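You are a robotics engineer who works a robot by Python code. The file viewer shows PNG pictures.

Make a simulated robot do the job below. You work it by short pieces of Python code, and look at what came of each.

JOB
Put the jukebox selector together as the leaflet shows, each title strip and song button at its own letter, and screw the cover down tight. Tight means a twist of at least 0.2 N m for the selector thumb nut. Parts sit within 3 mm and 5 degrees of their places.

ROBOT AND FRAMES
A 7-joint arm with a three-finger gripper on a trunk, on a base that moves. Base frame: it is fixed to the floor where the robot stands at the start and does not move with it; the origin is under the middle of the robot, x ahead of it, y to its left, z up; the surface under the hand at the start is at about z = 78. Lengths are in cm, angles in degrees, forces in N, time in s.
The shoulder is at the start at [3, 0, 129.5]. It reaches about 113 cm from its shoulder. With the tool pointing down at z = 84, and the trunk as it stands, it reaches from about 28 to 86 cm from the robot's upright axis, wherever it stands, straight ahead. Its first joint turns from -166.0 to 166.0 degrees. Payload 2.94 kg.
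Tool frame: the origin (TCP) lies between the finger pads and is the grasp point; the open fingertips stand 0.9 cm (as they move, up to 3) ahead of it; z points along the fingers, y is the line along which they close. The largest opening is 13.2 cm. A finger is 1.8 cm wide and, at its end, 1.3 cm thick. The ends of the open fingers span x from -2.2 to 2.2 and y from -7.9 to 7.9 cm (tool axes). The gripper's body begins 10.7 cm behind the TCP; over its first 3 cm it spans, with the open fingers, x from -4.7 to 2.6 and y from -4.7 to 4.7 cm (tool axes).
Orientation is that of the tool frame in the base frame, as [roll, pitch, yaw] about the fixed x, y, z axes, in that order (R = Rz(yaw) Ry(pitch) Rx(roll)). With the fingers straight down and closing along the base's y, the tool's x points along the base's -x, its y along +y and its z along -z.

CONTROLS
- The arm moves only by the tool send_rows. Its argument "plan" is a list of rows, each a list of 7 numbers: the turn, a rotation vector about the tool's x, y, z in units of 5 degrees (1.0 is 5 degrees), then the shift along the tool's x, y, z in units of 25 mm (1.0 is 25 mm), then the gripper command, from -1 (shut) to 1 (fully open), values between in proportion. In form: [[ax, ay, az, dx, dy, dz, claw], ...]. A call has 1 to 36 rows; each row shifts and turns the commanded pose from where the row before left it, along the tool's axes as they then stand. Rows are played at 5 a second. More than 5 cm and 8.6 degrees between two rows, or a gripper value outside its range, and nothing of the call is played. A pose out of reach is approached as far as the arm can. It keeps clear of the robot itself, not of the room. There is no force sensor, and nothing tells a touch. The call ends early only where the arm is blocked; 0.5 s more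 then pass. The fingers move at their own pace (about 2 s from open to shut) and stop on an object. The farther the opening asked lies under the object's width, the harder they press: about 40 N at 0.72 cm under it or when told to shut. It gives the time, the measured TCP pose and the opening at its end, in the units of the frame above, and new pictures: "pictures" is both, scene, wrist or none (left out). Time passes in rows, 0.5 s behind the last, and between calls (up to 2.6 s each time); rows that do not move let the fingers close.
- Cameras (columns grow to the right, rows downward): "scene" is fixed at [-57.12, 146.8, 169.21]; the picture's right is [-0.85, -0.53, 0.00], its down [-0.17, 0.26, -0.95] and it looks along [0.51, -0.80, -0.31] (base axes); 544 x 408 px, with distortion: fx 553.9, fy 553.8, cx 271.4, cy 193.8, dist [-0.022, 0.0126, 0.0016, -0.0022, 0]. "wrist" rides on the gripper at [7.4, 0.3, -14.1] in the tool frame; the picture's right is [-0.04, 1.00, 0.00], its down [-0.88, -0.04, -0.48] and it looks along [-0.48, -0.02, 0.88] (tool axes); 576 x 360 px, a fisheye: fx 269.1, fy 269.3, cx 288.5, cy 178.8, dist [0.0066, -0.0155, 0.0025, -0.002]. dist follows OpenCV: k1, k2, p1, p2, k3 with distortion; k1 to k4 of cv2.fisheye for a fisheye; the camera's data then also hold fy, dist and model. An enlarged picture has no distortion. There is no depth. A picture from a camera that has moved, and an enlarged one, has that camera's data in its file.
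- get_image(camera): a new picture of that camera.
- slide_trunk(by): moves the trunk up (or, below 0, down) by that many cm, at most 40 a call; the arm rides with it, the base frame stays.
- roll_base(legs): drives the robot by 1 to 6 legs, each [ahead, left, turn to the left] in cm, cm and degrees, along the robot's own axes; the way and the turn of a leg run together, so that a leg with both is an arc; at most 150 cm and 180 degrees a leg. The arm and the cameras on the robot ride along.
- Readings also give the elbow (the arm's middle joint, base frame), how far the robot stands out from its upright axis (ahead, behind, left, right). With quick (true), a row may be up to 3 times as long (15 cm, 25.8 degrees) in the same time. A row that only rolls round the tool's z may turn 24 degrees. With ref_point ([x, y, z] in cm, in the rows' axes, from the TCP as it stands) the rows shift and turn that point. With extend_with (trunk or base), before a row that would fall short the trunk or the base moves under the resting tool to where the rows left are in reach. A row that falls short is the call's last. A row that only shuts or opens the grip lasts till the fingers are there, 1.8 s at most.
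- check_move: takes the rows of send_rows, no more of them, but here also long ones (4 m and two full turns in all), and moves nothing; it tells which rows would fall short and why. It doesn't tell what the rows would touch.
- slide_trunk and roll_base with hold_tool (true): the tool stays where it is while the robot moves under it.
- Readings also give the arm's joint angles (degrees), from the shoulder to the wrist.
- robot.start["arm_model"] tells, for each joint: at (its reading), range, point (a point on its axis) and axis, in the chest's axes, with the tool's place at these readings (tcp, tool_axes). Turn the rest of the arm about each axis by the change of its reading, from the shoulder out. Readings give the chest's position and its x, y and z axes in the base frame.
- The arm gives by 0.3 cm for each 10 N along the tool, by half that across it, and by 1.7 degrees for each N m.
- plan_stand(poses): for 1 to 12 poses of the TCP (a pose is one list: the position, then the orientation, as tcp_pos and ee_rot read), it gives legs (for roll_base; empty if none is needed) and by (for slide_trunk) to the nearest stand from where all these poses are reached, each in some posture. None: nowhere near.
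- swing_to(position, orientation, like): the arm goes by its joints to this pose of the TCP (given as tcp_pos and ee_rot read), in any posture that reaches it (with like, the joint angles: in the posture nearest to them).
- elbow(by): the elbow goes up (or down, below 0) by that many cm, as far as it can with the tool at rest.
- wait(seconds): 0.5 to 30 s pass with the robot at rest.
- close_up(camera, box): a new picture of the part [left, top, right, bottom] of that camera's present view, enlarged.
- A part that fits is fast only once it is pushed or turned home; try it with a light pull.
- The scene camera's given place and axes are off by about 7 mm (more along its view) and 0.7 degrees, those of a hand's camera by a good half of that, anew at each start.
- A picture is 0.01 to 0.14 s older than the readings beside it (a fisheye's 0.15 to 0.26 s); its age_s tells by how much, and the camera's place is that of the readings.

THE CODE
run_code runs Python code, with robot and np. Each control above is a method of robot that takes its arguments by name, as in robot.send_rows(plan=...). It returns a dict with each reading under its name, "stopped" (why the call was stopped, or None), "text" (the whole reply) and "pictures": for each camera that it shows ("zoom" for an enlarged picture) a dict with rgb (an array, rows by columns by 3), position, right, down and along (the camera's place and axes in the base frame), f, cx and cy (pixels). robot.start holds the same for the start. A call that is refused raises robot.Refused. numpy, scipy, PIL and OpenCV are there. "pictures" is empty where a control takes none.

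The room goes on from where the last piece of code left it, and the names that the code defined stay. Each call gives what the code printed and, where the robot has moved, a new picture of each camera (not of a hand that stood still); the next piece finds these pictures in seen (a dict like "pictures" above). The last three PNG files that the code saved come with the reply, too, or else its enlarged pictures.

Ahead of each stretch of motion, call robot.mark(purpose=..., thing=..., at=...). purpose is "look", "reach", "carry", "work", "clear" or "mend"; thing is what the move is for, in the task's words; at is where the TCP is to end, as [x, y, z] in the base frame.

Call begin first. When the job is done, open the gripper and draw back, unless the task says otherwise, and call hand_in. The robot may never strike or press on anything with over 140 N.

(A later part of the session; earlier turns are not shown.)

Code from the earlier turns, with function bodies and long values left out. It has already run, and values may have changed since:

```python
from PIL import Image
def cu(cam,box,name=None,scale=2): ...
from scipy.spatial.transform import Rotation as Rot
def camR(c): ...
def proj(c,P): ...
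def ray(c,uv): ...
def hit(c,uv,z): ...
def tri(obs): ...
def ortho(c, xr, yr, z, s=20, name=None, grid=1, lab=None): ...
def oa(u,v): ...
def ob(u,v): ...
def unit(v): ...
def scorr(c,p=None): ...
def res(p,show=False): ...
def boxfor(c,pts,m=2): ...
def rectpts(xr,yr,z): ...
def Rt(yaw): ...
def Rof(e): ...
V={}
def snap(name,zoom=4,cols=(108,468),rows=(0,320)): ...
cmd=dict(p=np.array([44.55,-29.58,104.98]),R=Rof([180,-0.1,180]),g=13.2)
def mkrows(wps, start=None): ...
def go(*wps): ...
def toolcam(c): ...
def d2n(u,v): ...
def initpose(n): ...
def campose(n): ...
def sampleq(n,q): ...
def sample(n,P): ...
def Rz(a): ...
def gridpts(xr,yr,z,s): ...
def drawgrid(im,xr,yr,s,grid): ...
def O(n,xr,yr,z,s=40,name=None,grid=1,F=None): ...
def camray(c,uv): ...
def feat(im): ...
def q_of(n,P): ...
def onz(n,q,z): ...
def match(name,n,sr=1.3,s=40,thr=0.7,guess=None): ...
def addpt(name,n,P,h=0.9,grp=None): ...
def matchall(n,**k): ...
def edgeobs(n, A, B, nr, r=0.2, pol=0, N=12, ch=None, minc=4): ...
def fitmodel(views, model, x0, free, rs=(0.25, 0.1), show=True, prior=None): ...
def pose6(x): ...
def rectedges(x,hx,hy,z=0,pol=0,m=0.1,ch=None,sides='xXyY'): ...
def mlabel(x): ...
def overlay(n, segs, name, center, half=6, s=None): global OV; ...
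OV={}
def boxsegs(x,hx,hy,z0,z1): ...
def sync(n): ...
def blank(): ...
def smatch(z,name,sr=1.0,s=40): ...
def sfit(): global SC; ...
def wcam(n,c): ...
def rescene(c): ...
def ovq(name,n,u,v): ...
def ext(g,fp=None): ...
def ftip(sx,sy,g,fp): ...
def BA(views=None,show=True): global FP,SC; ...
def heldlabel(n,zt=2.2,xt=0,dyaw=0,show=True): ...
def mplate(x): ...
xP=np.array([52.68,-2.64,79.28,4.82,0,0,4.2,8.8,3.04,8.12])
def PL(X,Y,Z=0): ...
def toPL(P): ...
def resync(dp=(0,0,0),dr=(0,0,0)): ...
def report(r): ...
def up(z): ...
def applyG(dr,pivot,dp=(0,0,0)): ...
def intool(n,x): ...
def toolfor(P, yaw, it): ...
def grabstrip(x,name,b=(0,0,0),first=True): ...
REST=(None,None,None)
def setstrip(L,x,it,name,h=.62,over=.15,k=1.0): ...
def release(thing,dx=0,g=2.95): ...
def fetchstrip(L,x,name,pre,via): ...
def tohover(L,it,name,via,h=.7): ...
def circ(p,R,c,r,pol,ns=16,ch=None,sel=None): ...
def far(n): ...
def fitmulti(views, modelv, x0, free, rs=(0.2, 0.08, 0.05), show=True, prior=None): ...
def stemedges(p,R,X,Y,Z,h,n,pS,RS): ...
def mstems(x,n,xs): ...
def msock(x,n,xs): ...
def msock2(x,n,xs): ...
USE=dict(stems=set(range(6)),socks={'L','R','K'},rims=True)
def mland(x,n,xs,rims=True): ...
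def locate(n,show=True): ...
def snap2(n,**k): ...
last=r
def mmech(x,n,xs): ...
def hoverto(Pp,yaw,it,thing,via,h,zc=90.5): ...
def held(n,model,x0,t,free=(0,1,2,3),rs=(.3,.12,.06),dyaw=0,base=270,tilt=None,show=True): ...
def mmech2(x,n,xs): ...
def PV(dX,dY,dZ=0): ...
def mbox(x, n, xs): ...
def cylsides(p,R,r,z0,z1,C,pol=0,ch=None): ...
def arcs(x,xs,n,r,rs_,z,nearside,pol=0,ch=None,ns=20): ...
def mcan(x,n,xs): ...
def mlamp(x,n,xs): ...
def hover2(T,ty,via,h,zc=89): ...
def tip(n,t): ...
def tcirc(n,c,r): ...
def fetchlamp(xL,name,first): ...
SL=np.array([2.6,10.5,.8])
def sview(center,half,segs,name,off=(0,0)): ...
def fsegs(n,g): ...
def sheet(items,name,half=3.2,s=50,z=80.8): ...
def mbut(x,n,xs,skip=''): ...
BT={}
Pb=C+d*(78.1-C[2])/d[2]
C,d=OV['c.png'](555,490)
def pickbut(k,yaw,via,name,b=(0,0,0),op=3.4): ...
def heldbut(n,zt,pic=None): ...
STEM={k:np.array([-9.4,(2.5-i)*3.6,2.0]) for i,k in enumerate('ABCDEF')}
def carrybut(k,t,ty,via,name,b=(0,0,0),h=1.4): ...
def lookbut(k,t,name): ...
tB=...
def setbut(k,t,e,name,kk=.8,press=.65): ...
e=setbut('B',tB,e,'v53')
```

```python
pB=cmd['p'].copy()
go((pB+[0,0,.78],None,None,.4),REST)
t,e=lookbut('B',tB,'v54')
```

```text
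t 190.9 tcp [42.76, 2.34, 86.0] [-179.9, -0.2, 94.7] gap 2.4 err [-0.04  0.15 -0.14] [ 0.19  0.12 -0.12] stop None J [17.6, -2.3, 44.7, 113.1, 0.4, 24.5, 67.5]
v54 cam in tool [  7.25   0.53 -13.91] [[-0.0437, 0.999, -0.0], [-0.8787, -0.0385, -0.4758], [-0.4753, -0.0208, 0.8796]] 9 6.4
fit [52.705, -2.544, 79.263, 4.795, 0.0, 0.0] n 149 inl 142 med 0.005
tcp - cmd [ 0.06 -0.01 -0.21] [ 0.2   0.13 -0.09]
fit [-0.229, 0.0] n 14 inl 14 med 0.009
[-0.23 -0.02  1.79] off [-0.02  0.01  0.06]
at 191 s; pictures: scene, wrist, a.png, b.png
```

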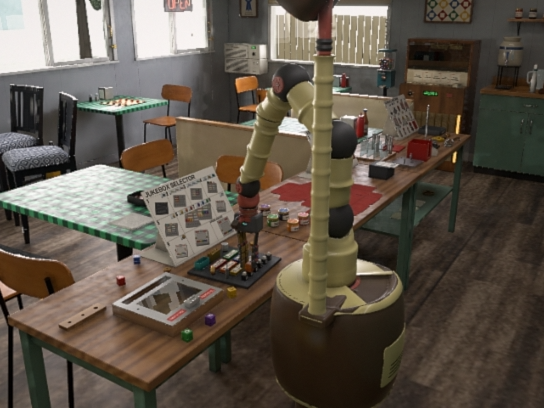

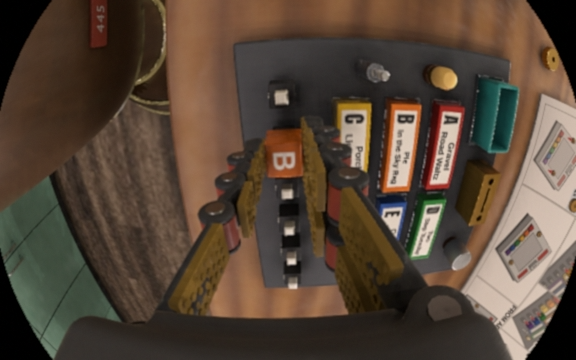

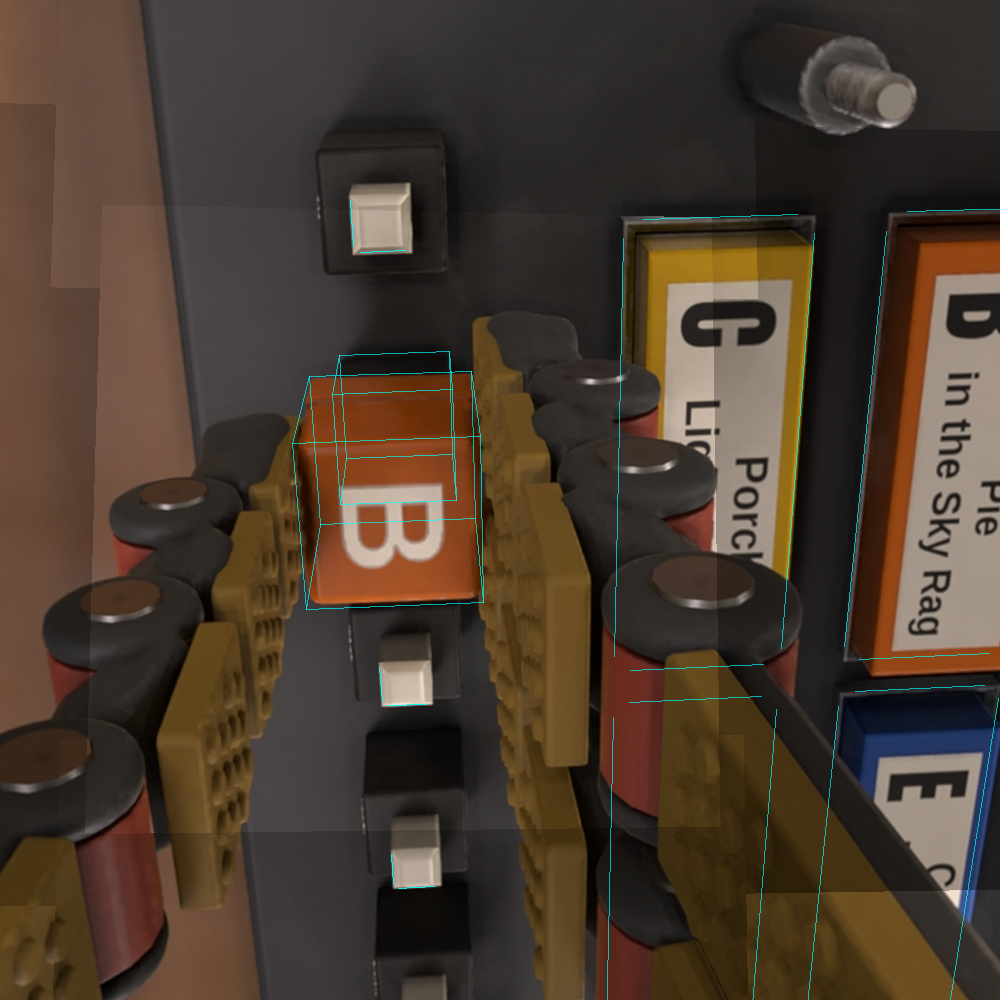

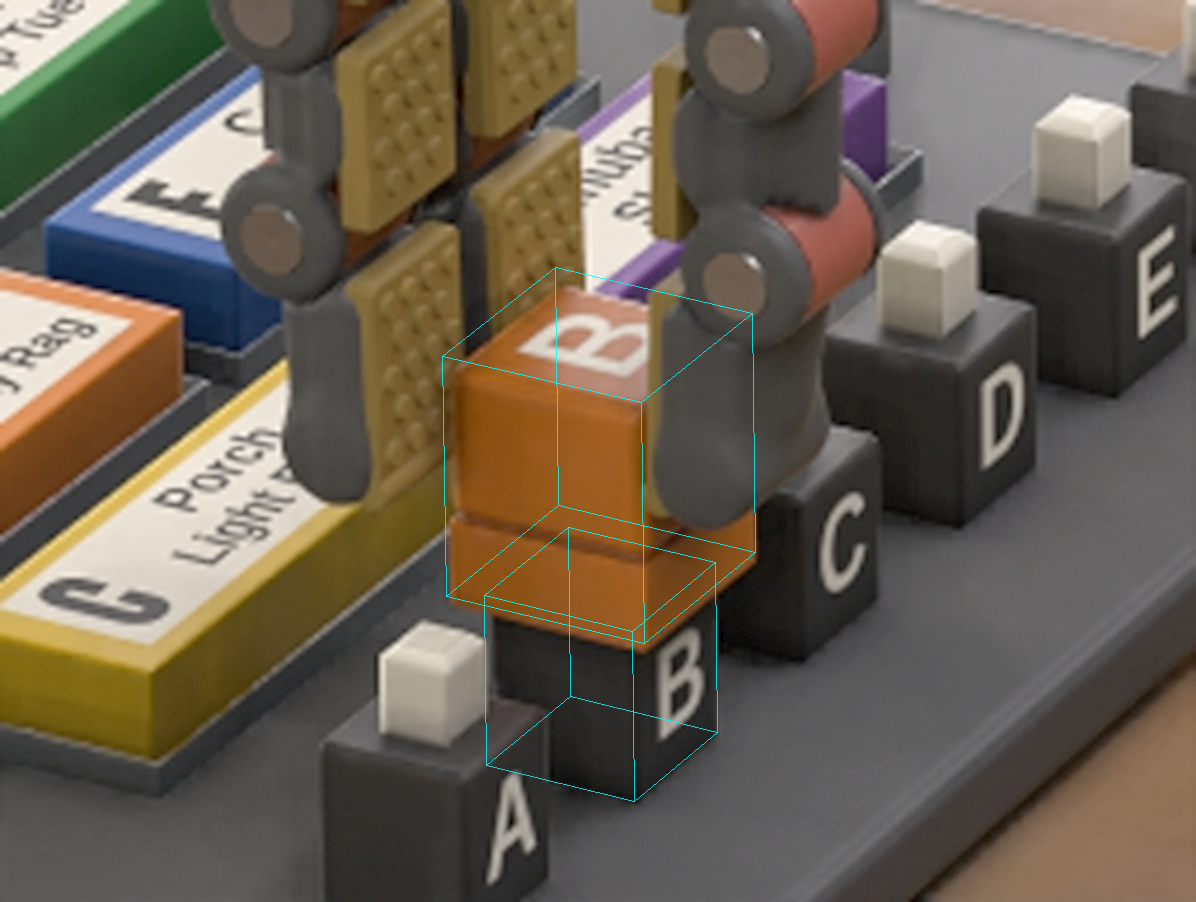

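```python
w=wcam('v54',V['v54']['cam'])
def leaf(y,s): return np.array([70.9,y,78.1])+unit([11.5,0,18.9])*s
for y_,s_ in ((4,5),(4,15),(-27,25)): print(proj(w,leaf(y_,s_)))
def leafview(n,yr,sr,name,s=70):
    Y=yr[1]-np.arange(int((yr[1]-yr[0])*s))/s; Sg=sr[1]-np.arange(int((sr[1]-sr[0])*s))/s
    P=np.array([70.9,0,78.1])+Sg[:,None,None]*unit([11.5,0,18.9])+Y[None,:,None]*np.array([0,1,0])
    Image.fromarray(sample(n,P)).save(name)
V['v54']['tiles']+=[cu('wrist',b) for b in ([500,90,576,170],[500,150,576,230],[470,200,560,290])]
leafview('v54',(-3,10),(0,20),'a.png',50)
cu('scene',[152,212,185,242],'b.png')
leafview('v32',(-3,10),(0,20),'c.png',50)
```

```text
[564.5  153.61]
[622.16 191.89]
[538.64 386.38]
at 191 s; pictures: a.png, b.png, c.png
```

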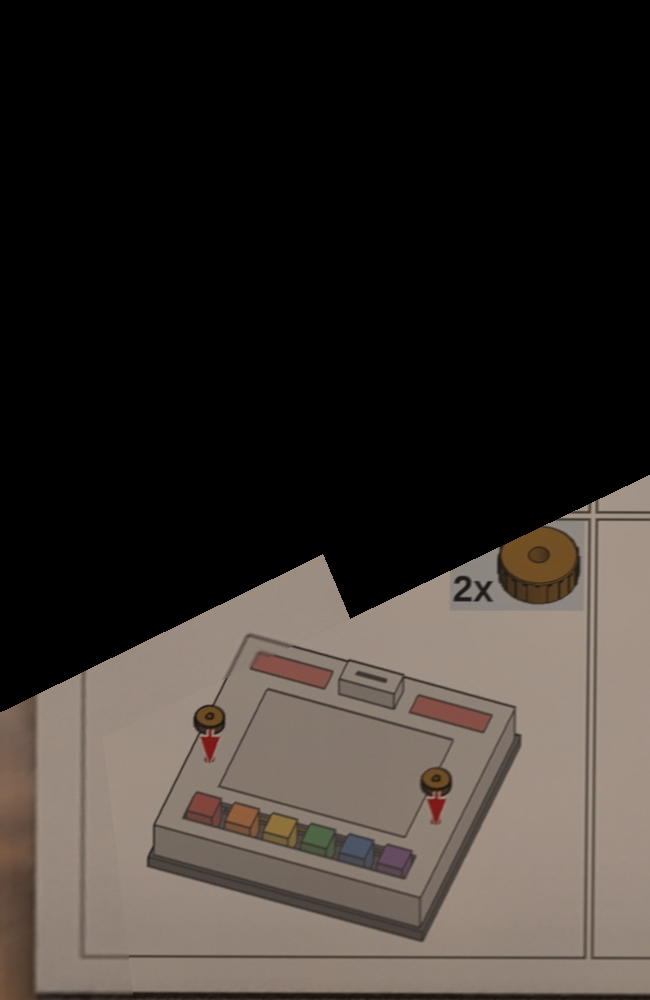

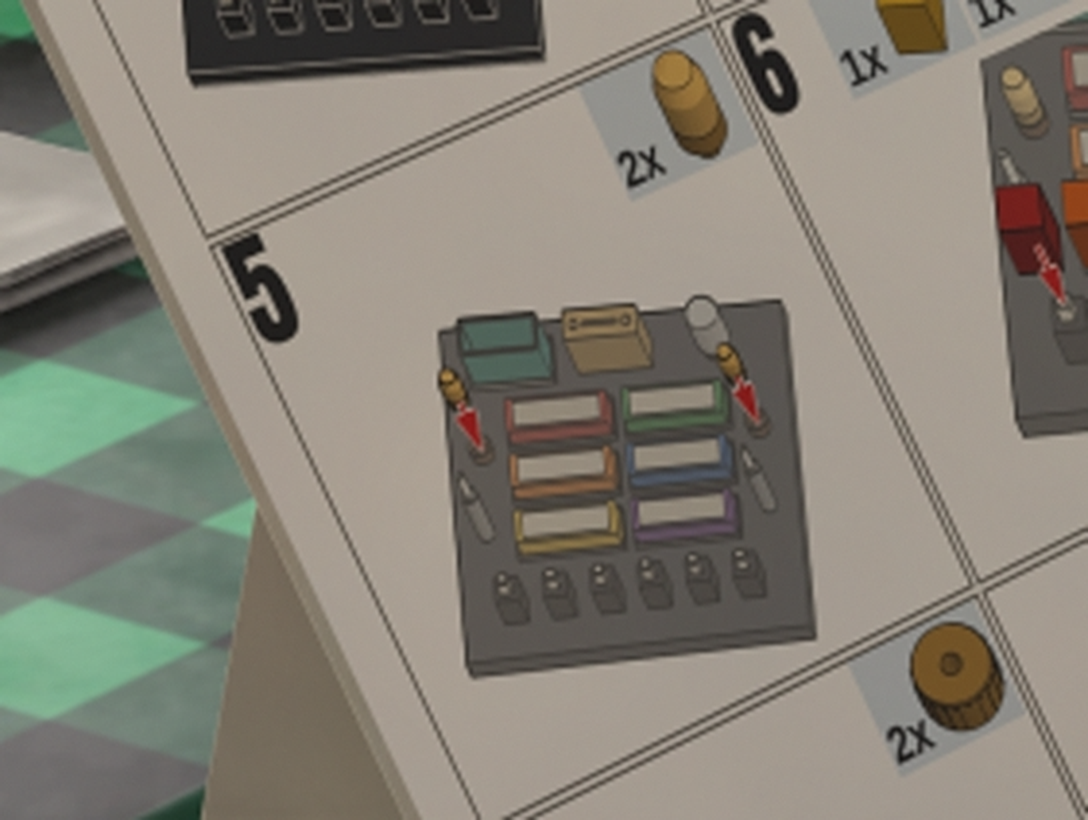

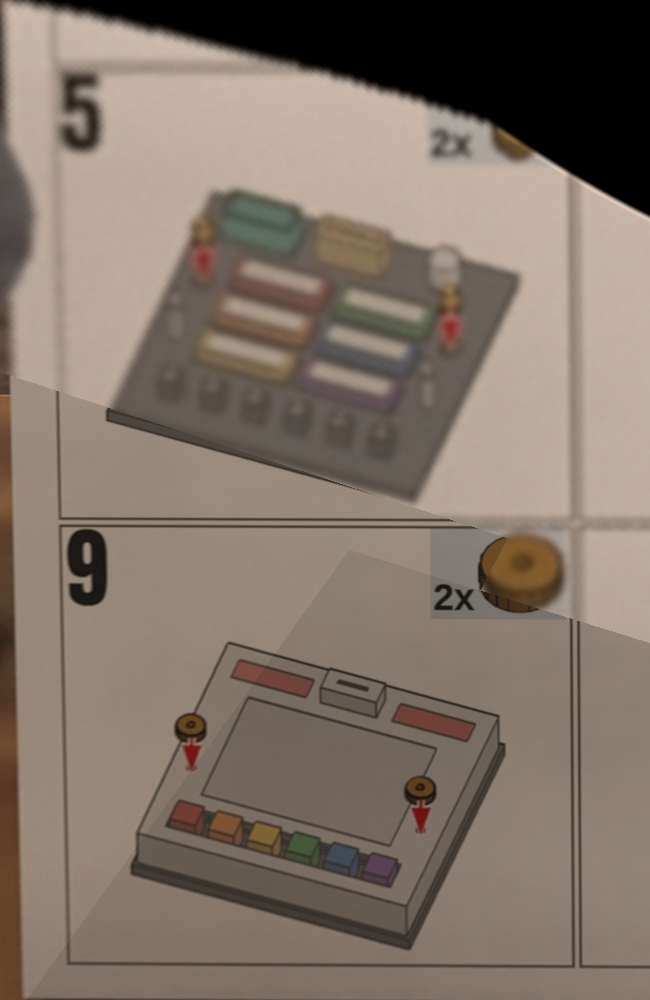

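```python
robot.mark(purpose='clear',thing='song button B',at=up(89.5))
go((cmd['p']+[0,0,-.15],None,3.3),REST,(up(89.5),None,None,2))
G=PL(*SL)+[0,0,3.85]-Rt(125)@[.04,.06,0]
robot.mark(purpose='mend',thing='lamp',at=list(G))
sview(PL(*SL)+[0,0,1.5],2.2,[],'a.png')
go(([47,3,90],105,2.8),(G+[-.5,-.3,5.5],125,None),(G+[0,0,1.6],None,None,2),(G,None,None,.8),REST,(None,None,1.0))
sview(PL(*SL)+[0,0,1.5],2.2,[],'b.png')
go((G+[0,0,.25],None,None),REST,REST)
sview(PL(*SL)+[0,0,1.5],2.2,[],'c.png');
```

```text
t 192.2 tcp [42.62, 2.38, 89.46] [179.9, 0.0, 94.7] gap 3.27 err [-0.18  0.19 -0.04] [ 0.01 -0.1  -0.12] stop None J [17.8, -5.6, 42.0, 114.6, 0.2, 28.8, 67.4]
t 195.6 tcp [54.57, 7.98, 83.67] [180.0, -0.2, 124.8] gap 1.55 err [ 0.21  0.01 -0.26] [ 0.16  0.11 -0.2 ] stop None J [7.1, 11.2, 41.6, 98.2, 0.5, 28.9, 47.7]
t 196.4 tcp [54.48, 8.04, 83.95] [180.0, -0.2, 124.8] gap 1.55 err [ 0.12  0.07 -0.23] [ 0.16  0.11 -0.2 ] stop None J [7.1, 10.9, 41.5, 98.4, 0.4, 29.1, 47.9]
at 196 s; pictures: scene, wrist, a.png, b.png, c.png
```

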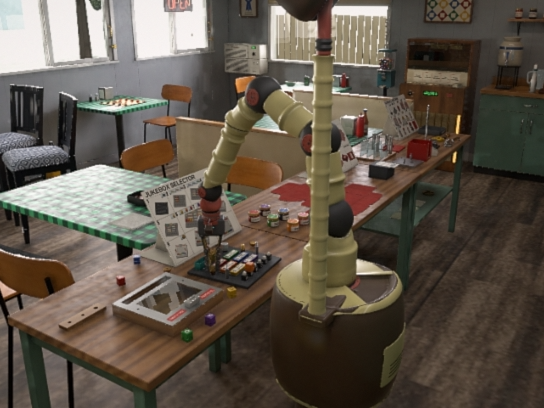

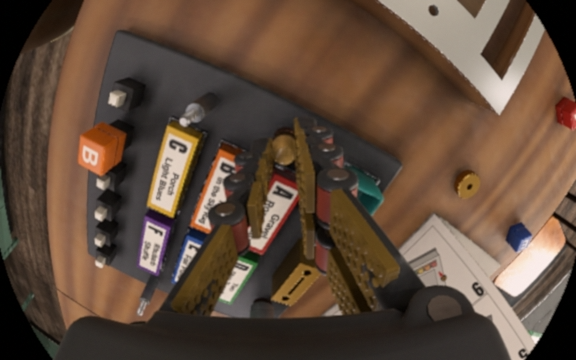

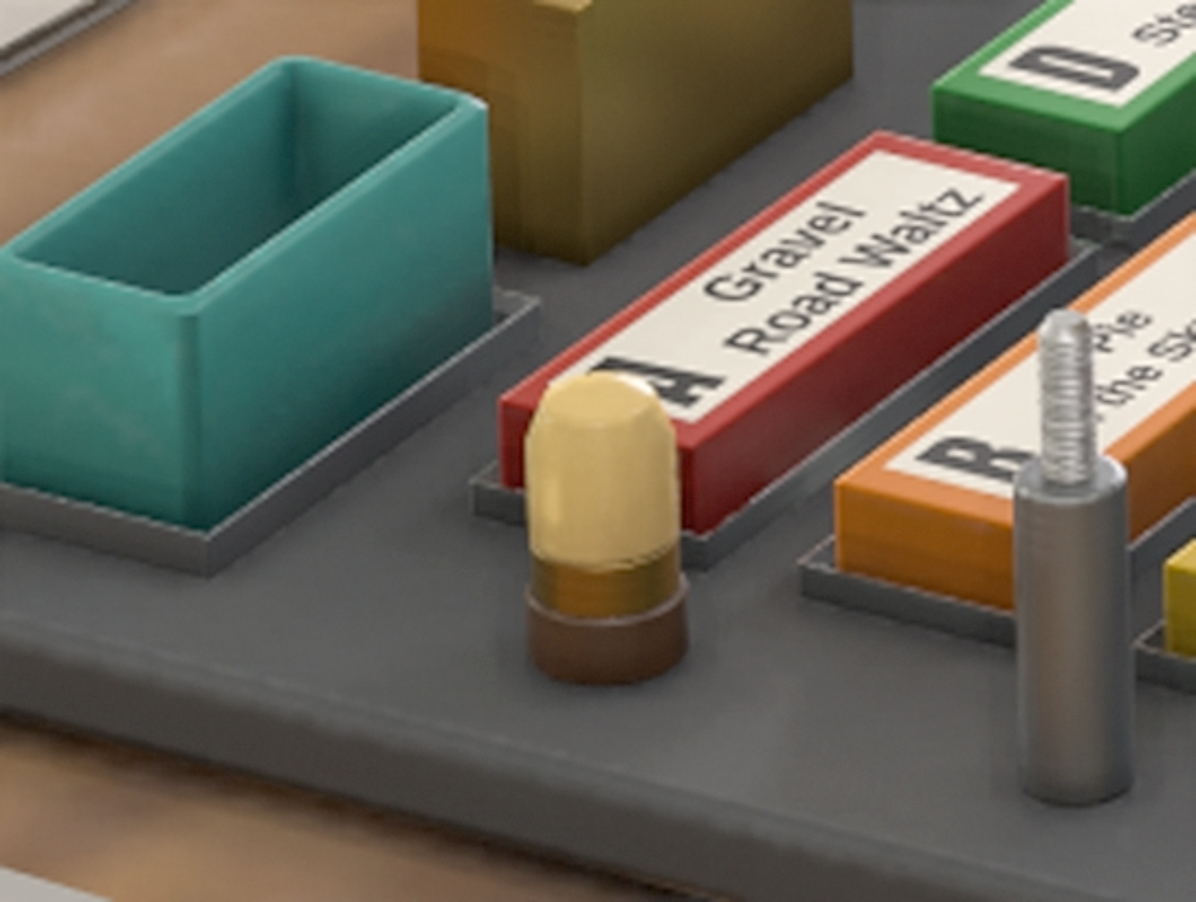

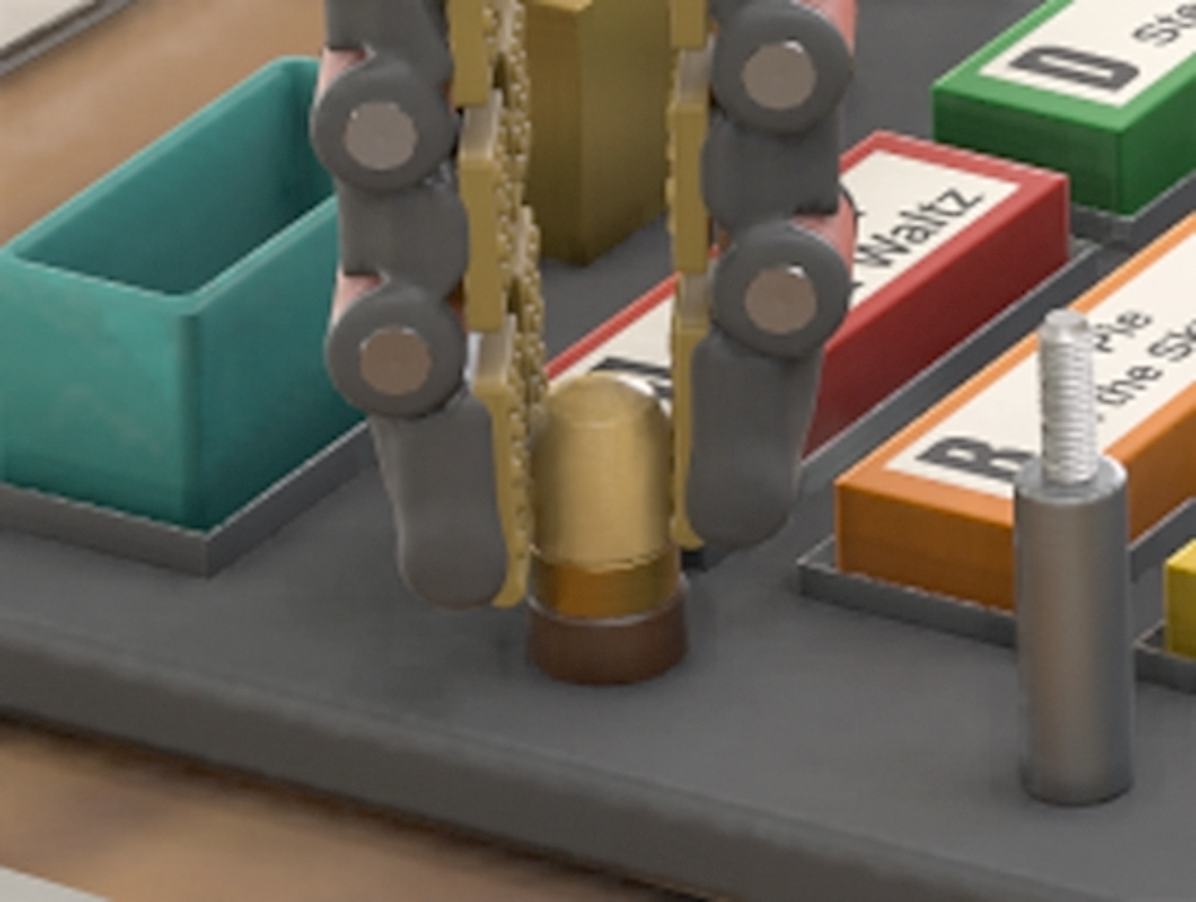

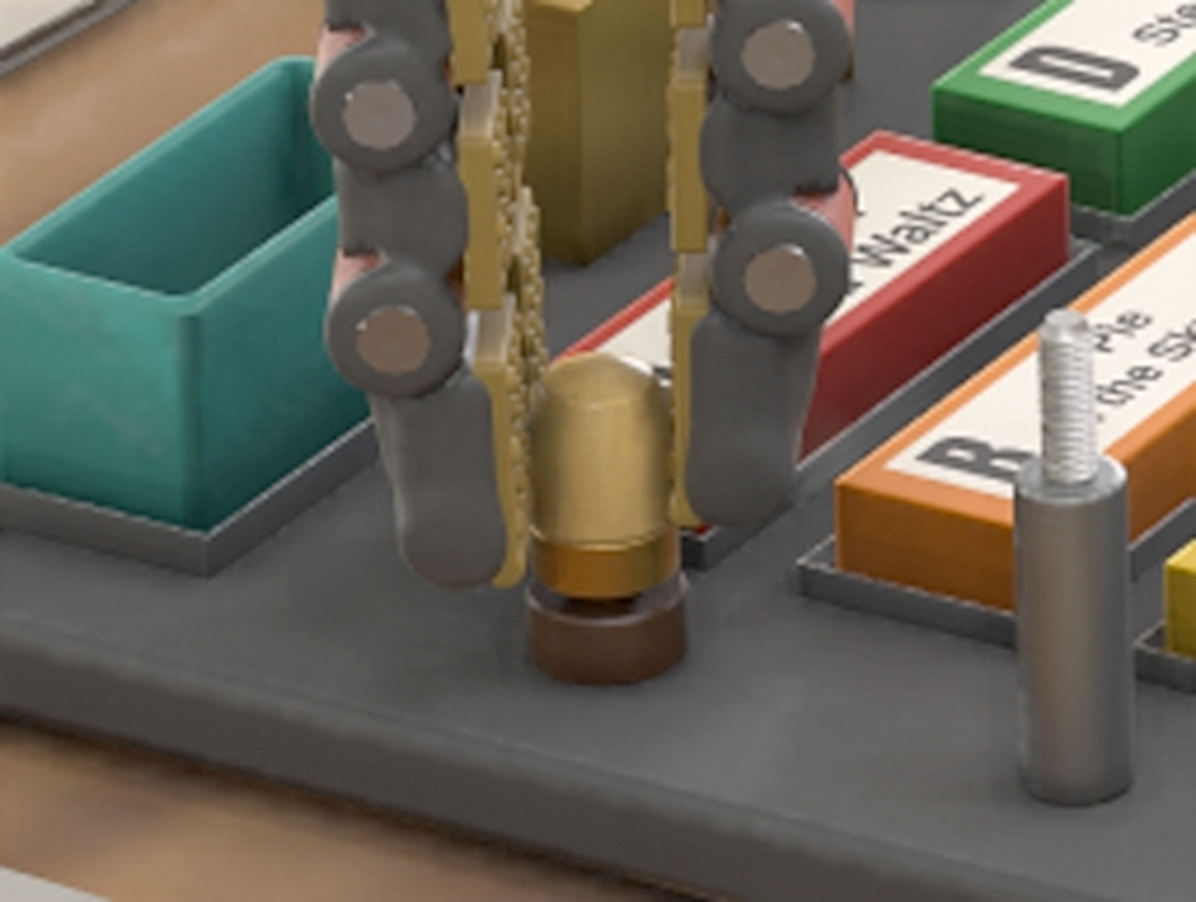

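```python
robot.mark(purpose='work',thing='lamp',at=list(G))
tL=np.array([.04,.06,0]); ax=G+Rt(125)@tL
def about(ax,t,yaw,z): return np.array([ax[0],ax[1],z])-Rt(yaw)@(t*[1,1,0])
wp=[(G+[0,0,-.4],None,None,.35)]+[(about(ax,tL,a,G[2]-.4),a,None) for a in np.linspace(125,25,13)[1:]]+[REST]
go(*wp); snap2('v55'); overlay('v55',[],'a.png',PL(*SL)+[0,0,1],3)
sview(PL(*SL)+[0,0,1.5],2.2,[],'b.png')
go((about(ax,tL,25,G[2]+.25),None,None,.35),REST,REST)
sview(PL(*SL)+[0,0,1.5],2.2,[],'c.png');
```

```text
t 199.6 tcp [54.38, 8.21, 83.76] [-179.8, 0.0, 24.8] gap 1.54 err [0.05 0.13 0.23] [ 0.18  0.08 -0.2 ] stop None J [6.8, 11.3, 41.5, 98.4, 0.5, 28.7, 147.9]
v55 cam in tool [  7.23   0.39 -14.04] [[-0.0411, 0.9992, -0.0012], [-0.8798, -0.0368, -0.474], [-0.4736, -0.0184, 0.8805]] 9 7.4
t 200.5 tcp [54.27, 8.28, 83.96] [-179.8, 0.1, 24.8] gap 1.54 err [-0.06  0.2  -0.22] [ 0.14  0.17 -0.2 ] stop None J [6.8, 10.9, 41.3, 98.7, 0.4, 29.0, 148.1]
at 201 s; pictures: scene, wrist, a.png, b.png, c.png
```

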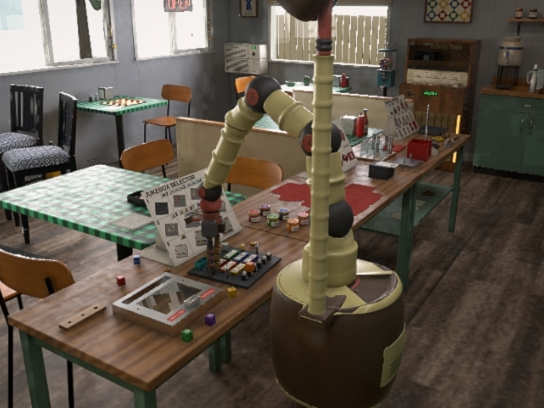

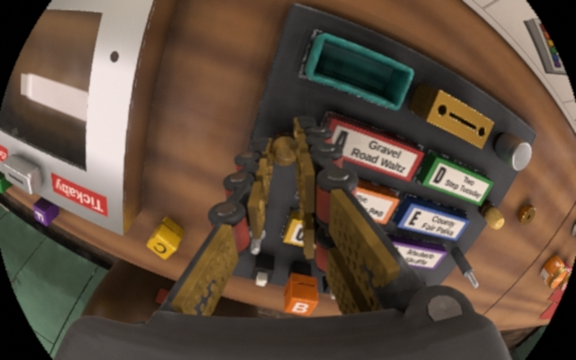

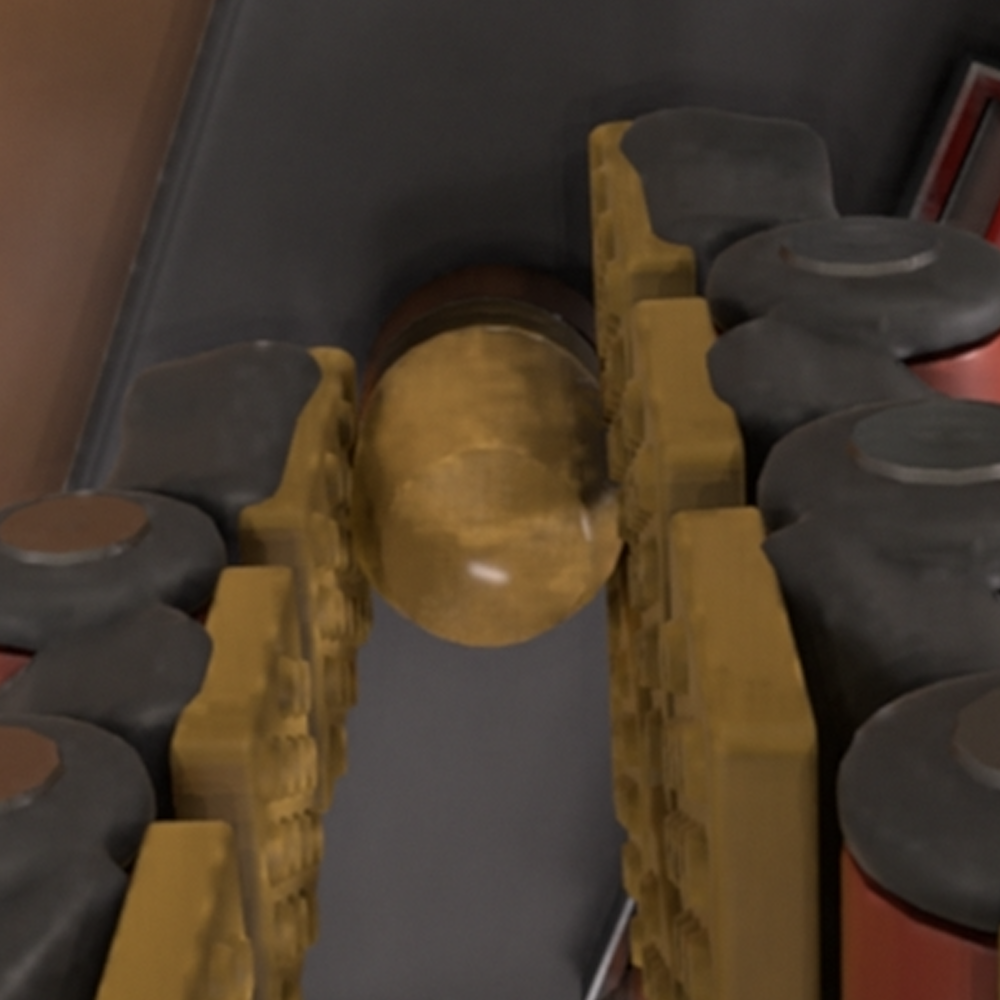

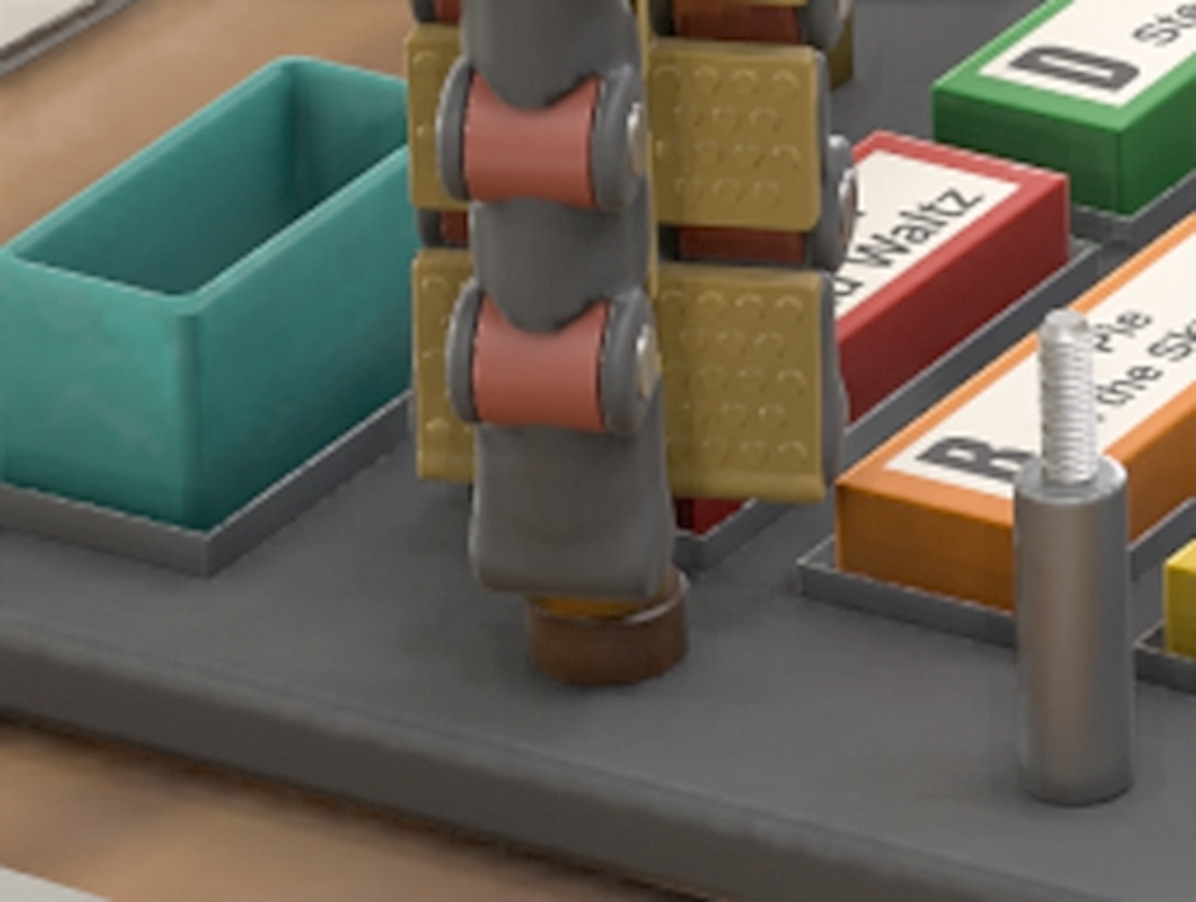

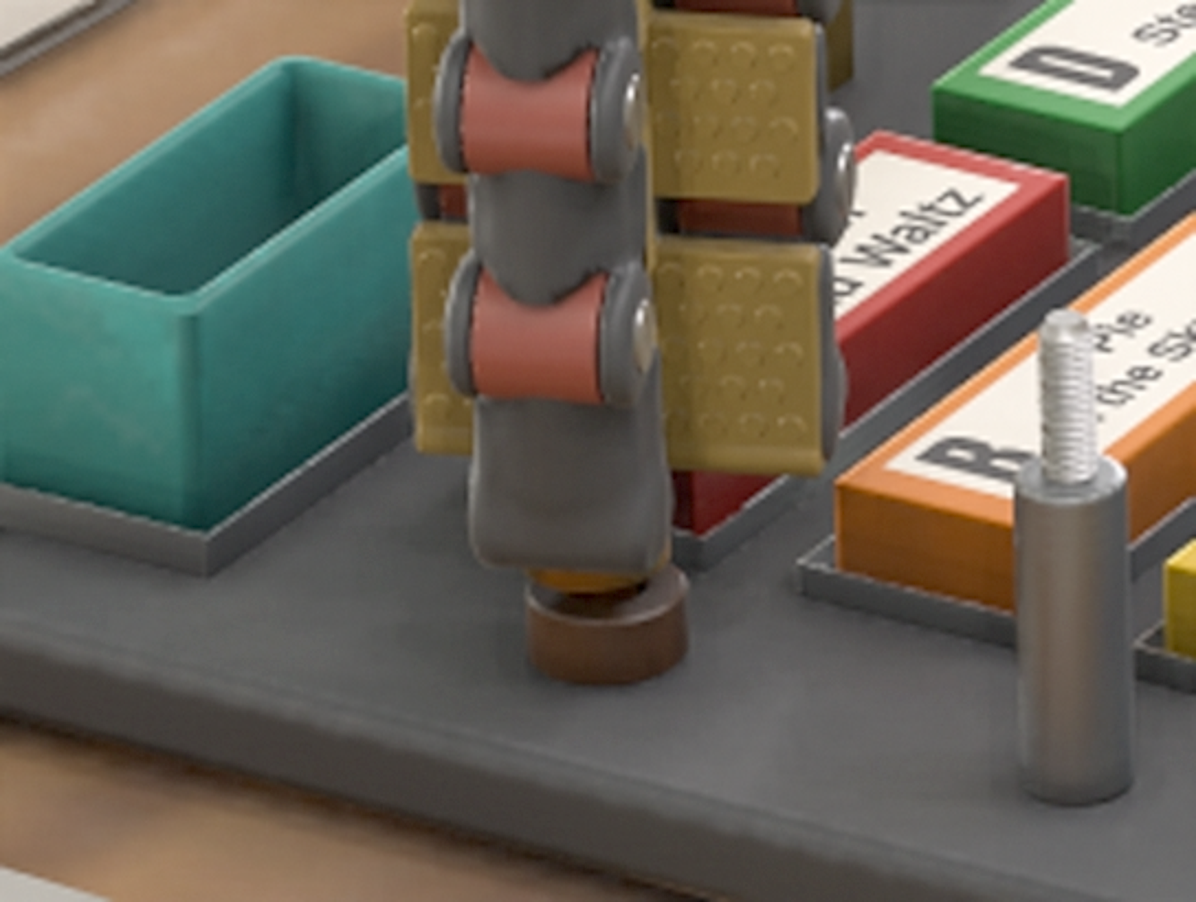

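```python
robot.mark(purpose='carry',thing='lamp',at=list(G))
go((about(ax,tL,25,G[2]-.25),None,None,.3))
robot.mark(purpose='clear',thing='lamp',at=up(89.5))
go((cmd['p']+[0,0,.1],None,2.8),REST,(up(89),None,None,2))
sview(PL(*SL)+[0,0,1.5],2.2,[],'c.png')
tC=pickbut('C',270+BT['C'][3]-360,[([50,12,89.5],42,3.4),([42.5,15,88.5],60,None)],'v56'); print(tC)
tC,e=carrybut('C',tC,270+xP[3],[(up(86),None,None,1.8),([41.3,14,90.8],90,None),([41.5,9,91.2],165,None),([42.3,3.5,91.2],240,None)],'v57')
```

```text
t 201.4 tcp [54.32, 8.3, 83.75] [179.9, 0.3, 24.9] gap 1.54 err [-0.01  0.22  0.07] [-0.22  0.23 -0.1 ] stop None J [6.6, 11.2, 41.4, 98.5, -0.3, 28.8, 148.9]
t 202.8 tcp [54.25, 8.36, 88.92] [-180.0, -0.4, 24.8] gap 2.82 err [-0.08  0.28 -0.08] [ 0.17 -0.36 -0.2 ] stop None J [6.8, 6.2, 38.8, 100.8, 0.2, 33.8, 148.3]
t 206.9 tcp [41.09, 15.44, 82.58] [-179.9, 0.2, 64.7] gap 2.39 err [-0.02  0.29  0.08] [-0.14  0.18 -0.12] stop None J [-2.5, -2.7, 48.2, 116.2, -0.4, 18.3, 118.2]
v56 cam in tool [  7.23   0.36 -14.  ] [[-0.0417, 0.9991, -0.0021], [-0.8789, -0.0377, -0.4754], [-0.4751, -0.018, 0.8797]] 9 6.3
fit [0.055, 0.0] n 14 inl 14 med 0.002
[ 0.06 -0.02  1.77]
t 214.0 tcp [43.2, -1.44, 87.25] [179.9, 0.1, -85.5] gap 2.39 err [0.06 0.14 0.  ] [ 0.09  0.11 -0.32] stop None J [22.6, -1.5, 41.9, 112.1, 0.1, 27.3, -117.1]
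v57 cam in tool [  7.51   0.34 -14.11] [[-0.0432, 0.9991, 0.0008], [-0.8799, -0.0377, -0.4737], [-0.4733, -0.0212, 0.8807]] 9 5.1
fit [52.673, -2.554, 79.26, 4.817, 0.0, 0.0] n 191 inl 184 med 0.004
tcp - cmd [ 0.06 -0.02  0.03] [ 0.01  0.06 -0.3 ]
fit [0.051, 0.0] n 14 inl 14 med 0.002
[ 0.05 -0.02  1.77] off [ 0.05 -0.02  1.43]
at 214 s; pictures: scene, wrist, c.png, a.png, b.png
```

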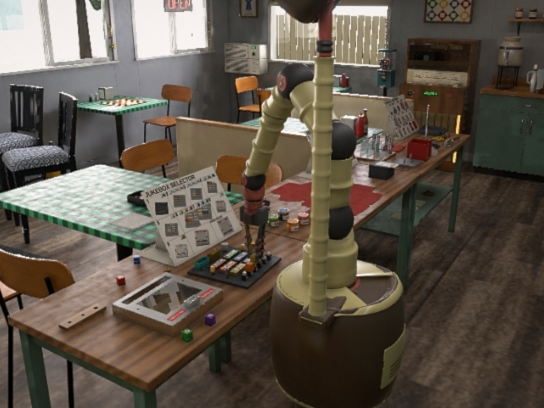

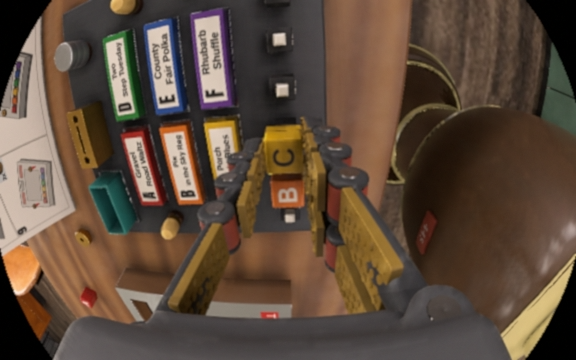

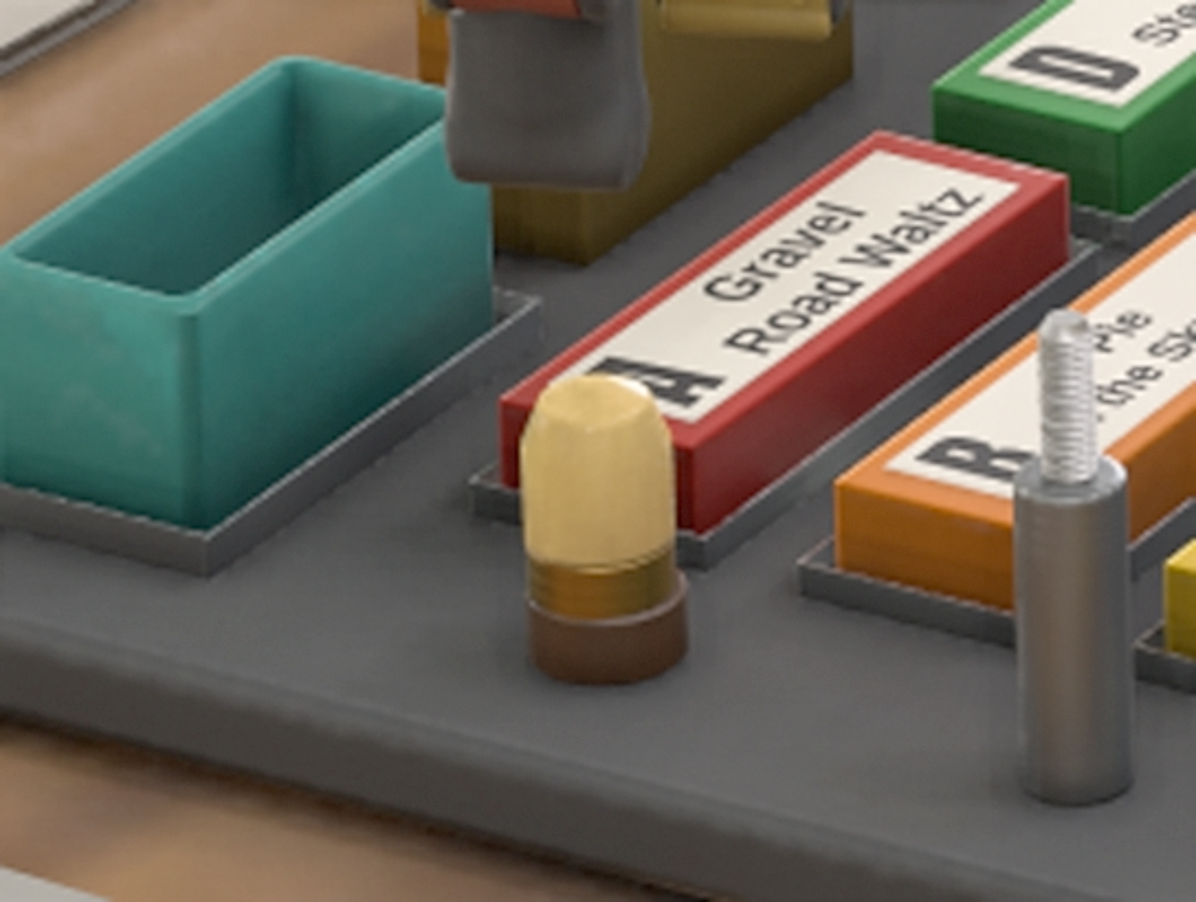

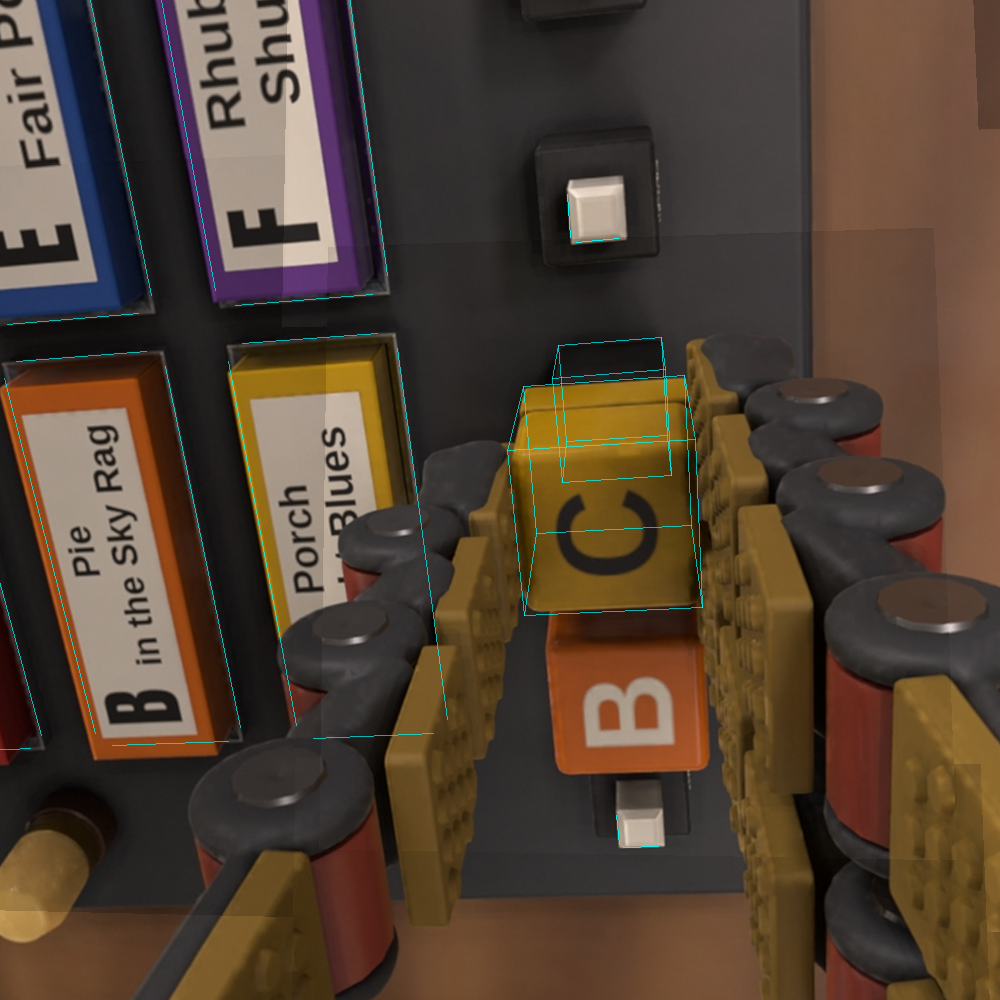

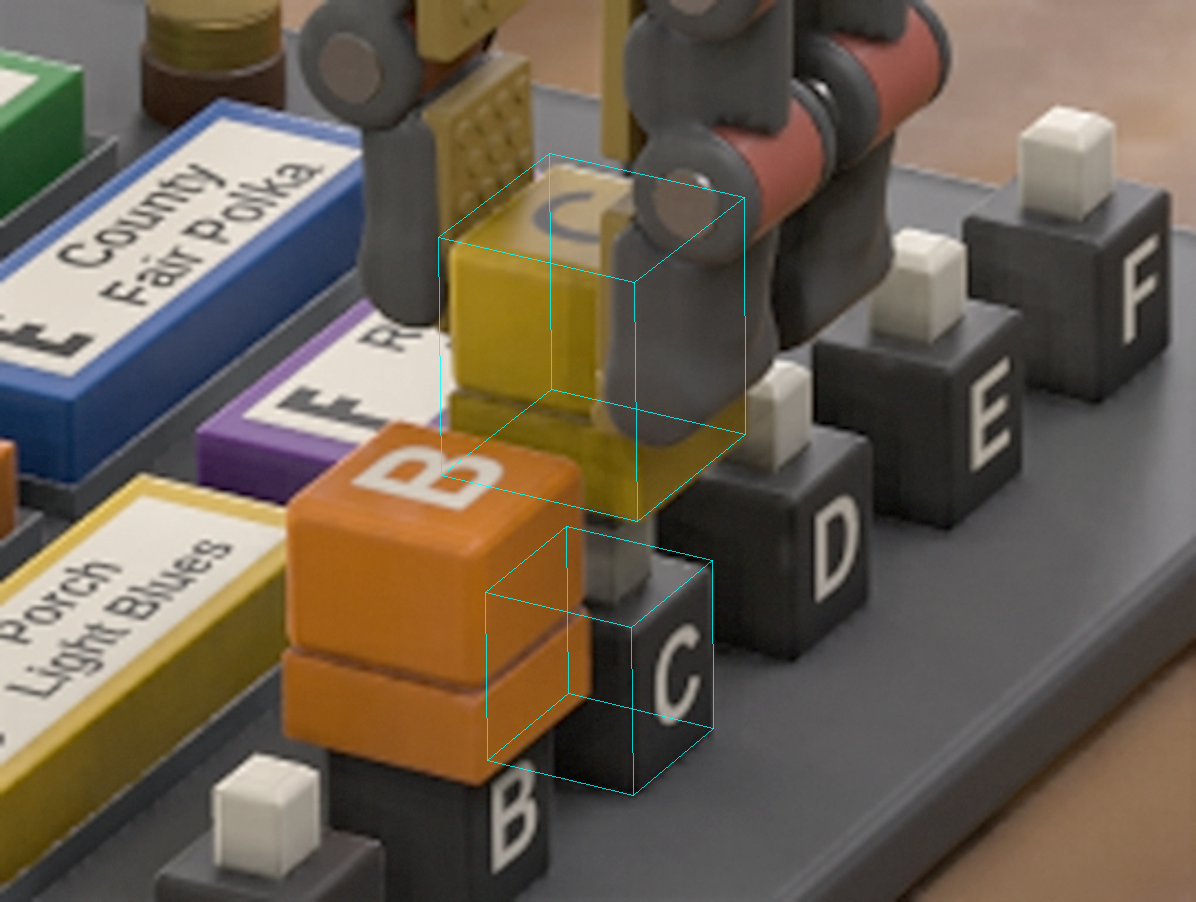

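```python
def setbut(k,t,e,name,kk=.7,press=.62):
    p=cmd['p'].copy(); dd=PV(-e[0]*kk,-e[1]*kk)
    r=go((p+dd+[0,0,-.12],Rz(.15)@cmd['R'],None),(p+dd+[0,0,-(e[2]-.45)],None,None,.25),REST)
    t,e1=lookbut(k,t,name+'a')
    if e1[2]>.75: print('caught'); return e1
    robot.mark(purpose='work',thing='song button '+k,at=up(cmd['p'][2]-.5))
    go((p+dd+[0,0,-e[2]-press],None,None,.36),REST)
    t,e2=lookbut(k,t,name+'b'); return e2
def relbut(k):
    robot.mark(purpose='clear',thing='song button '+k,at=up(89.5))
    go((cmd['p']+[0,0,.5],None,None),(cmd['p']+[0,0,.6],None,3.3),REST,(up(89.7),None,None,2.2))
e=setbut('C',tC,e,'v58'); assert abs(e[2])<.17
relbut('C')
tA=pickbut('A',270+BT['A'][3],[([45,.5,90.7],None,3.4),([76.5,27.5,89],252,None)],'v59'); print(tA)
tA,e=carrybut('A',tA,270+xP[3],[(up(86),None,None,1.8),([76,27.5,90.8],None,None),([52,13,91.2],268,None)],'v60')
```

```text
t 215.4 tcp [43.16, -1.34, 86.26] [180.0, 0.1, -85.5] gap 2.39 err [ 0.06  0.23 -0.01] [ 0.1   0.01 -0.47] stop None J [22.6, -0.7, 42.8, 112.0, 0.1, 25.8, -117.1]
v58a cam in tool [  7.62   0.36 -14.1 ] [[-0.0426, 0.9991, -0.0002], [-0.8789, -0.0376, -0.4756], [-0.4751, -0.0201, 0.8797]] 9 5.8
fit [52.73, -2.554, 79.293, 4.81, 0.0, 0.0] n 186 inl 186 med 0.003
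tcp - cmd [-0.02  0.03 -0.01] [ 0.08 -0.   -0.43]
fit [0.05, 0.0] n 14 inl 14 med 0.002
[ 0.05 -0.02  1.77] off [-0.05  0.06  0.41]
t 216.3 tcp [43.15, -1.4, 85.88] [-179.9, 0.0, -85.6] gap 2.39 err [0.05 0.17 0.68] [ 0.01 -0.1  -0.57] stop None J [22.6, -0.1, 43.0, 111.5, 0.1, 25.3, -117.1]
v58b cam in tool [  7.54   0.3  -14.01] [[-0.0432, 0.9991, -0.0013], [-0.8789, -0.0386, -0.4755], [-0.4751, -0.0194, 0.8797]] 9 5.4
fit [52.686, -2.55, 79.288, 4.776, 0.0, 0.0] n 187 inl 184 med 0.004
tcp - cmd [0.03 0.01 0.64] [-0.02 -0.08 -0.51]
fit [0.052, 0.0] n 14 inl 14 med 0.001
[ 0.05 -0.02  1.77] off [ 0.    0.02 -0.01]
t 217.8 tcp [43.14, -1.34, 89.75] [-179.8, -0.1, -85.1] gap 3.27 err [0.04 0.23 0.05] [-0.08 -0.21 -0.07] stop None J [22.7, -3.8, 40.2, 113.2, 0.0, 30.2, -117.5]
t 222.8 tcp [78.41, 28.88, 82.44] [-179.8, 0.0, -110.2] gap 2.43 err [ 0.1   0.07 -0.06] [-0.07 -0.19 -0.15] stop None J [-11.7, 45.5, 24.0, 59.5, -0.2, 50.4, -57.9]
v59 cam in tool [  7.33   0.19 -14.18] [[-0.0447, 0.999, 0.0018], [-0.8795, -0.0385, -0.4744], [-0.4739, -0.0228, 0.8803]] 9 6.1
fit [0.001, 0.0] n 14 inl 7 med 0.031
[ 0.   -0.02  1.74]
t 227.2 tcp [42.42, 5.85, 87.13] [-180.0, 0.0, -85.6] gap 2.43 err [-0.12  0.31 -0.09] [ 0.   -0.   -0.42] stop None J [12.8, -4.0, 43.7, 115.8, 0.4, 24.3, -107.4]
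v60 cam in tool [  7.61   0.25 -14.05] [[-0.0441, 0.999, 0.0011], [-0.8782, -0.0383, -0.4767], [-0.4762, -0.022, 0.8791]] 9 6.5
Traceback (most recent call last):
  File "code74", line 8, in lookbut
    snap2(name); USE['stems'].discard('ABCDEF'.index(k)); locate(name)
                                                          ~~~~~~^^^^^^
  File "code38", line 13, in locate
    x=fitmulti([n],lambda x,n,xs:mland(x,n,xs,False),xP[:6],[0,1,2,3],rs=(.3,.12),show=False,prior={0:.1,1:.1,2:.1,3:.05})
  File "code37", line 30, in fitmulti
    e=f(s.x,True)
  File "code37", line 28, in f
    return np.concatenate(out)
           ~~~~~~~~~~~~~~^^^^^
ValueError: need at least one array to concatenate
at 227 s; pictures: scene, wrist, b.png, a.png
```

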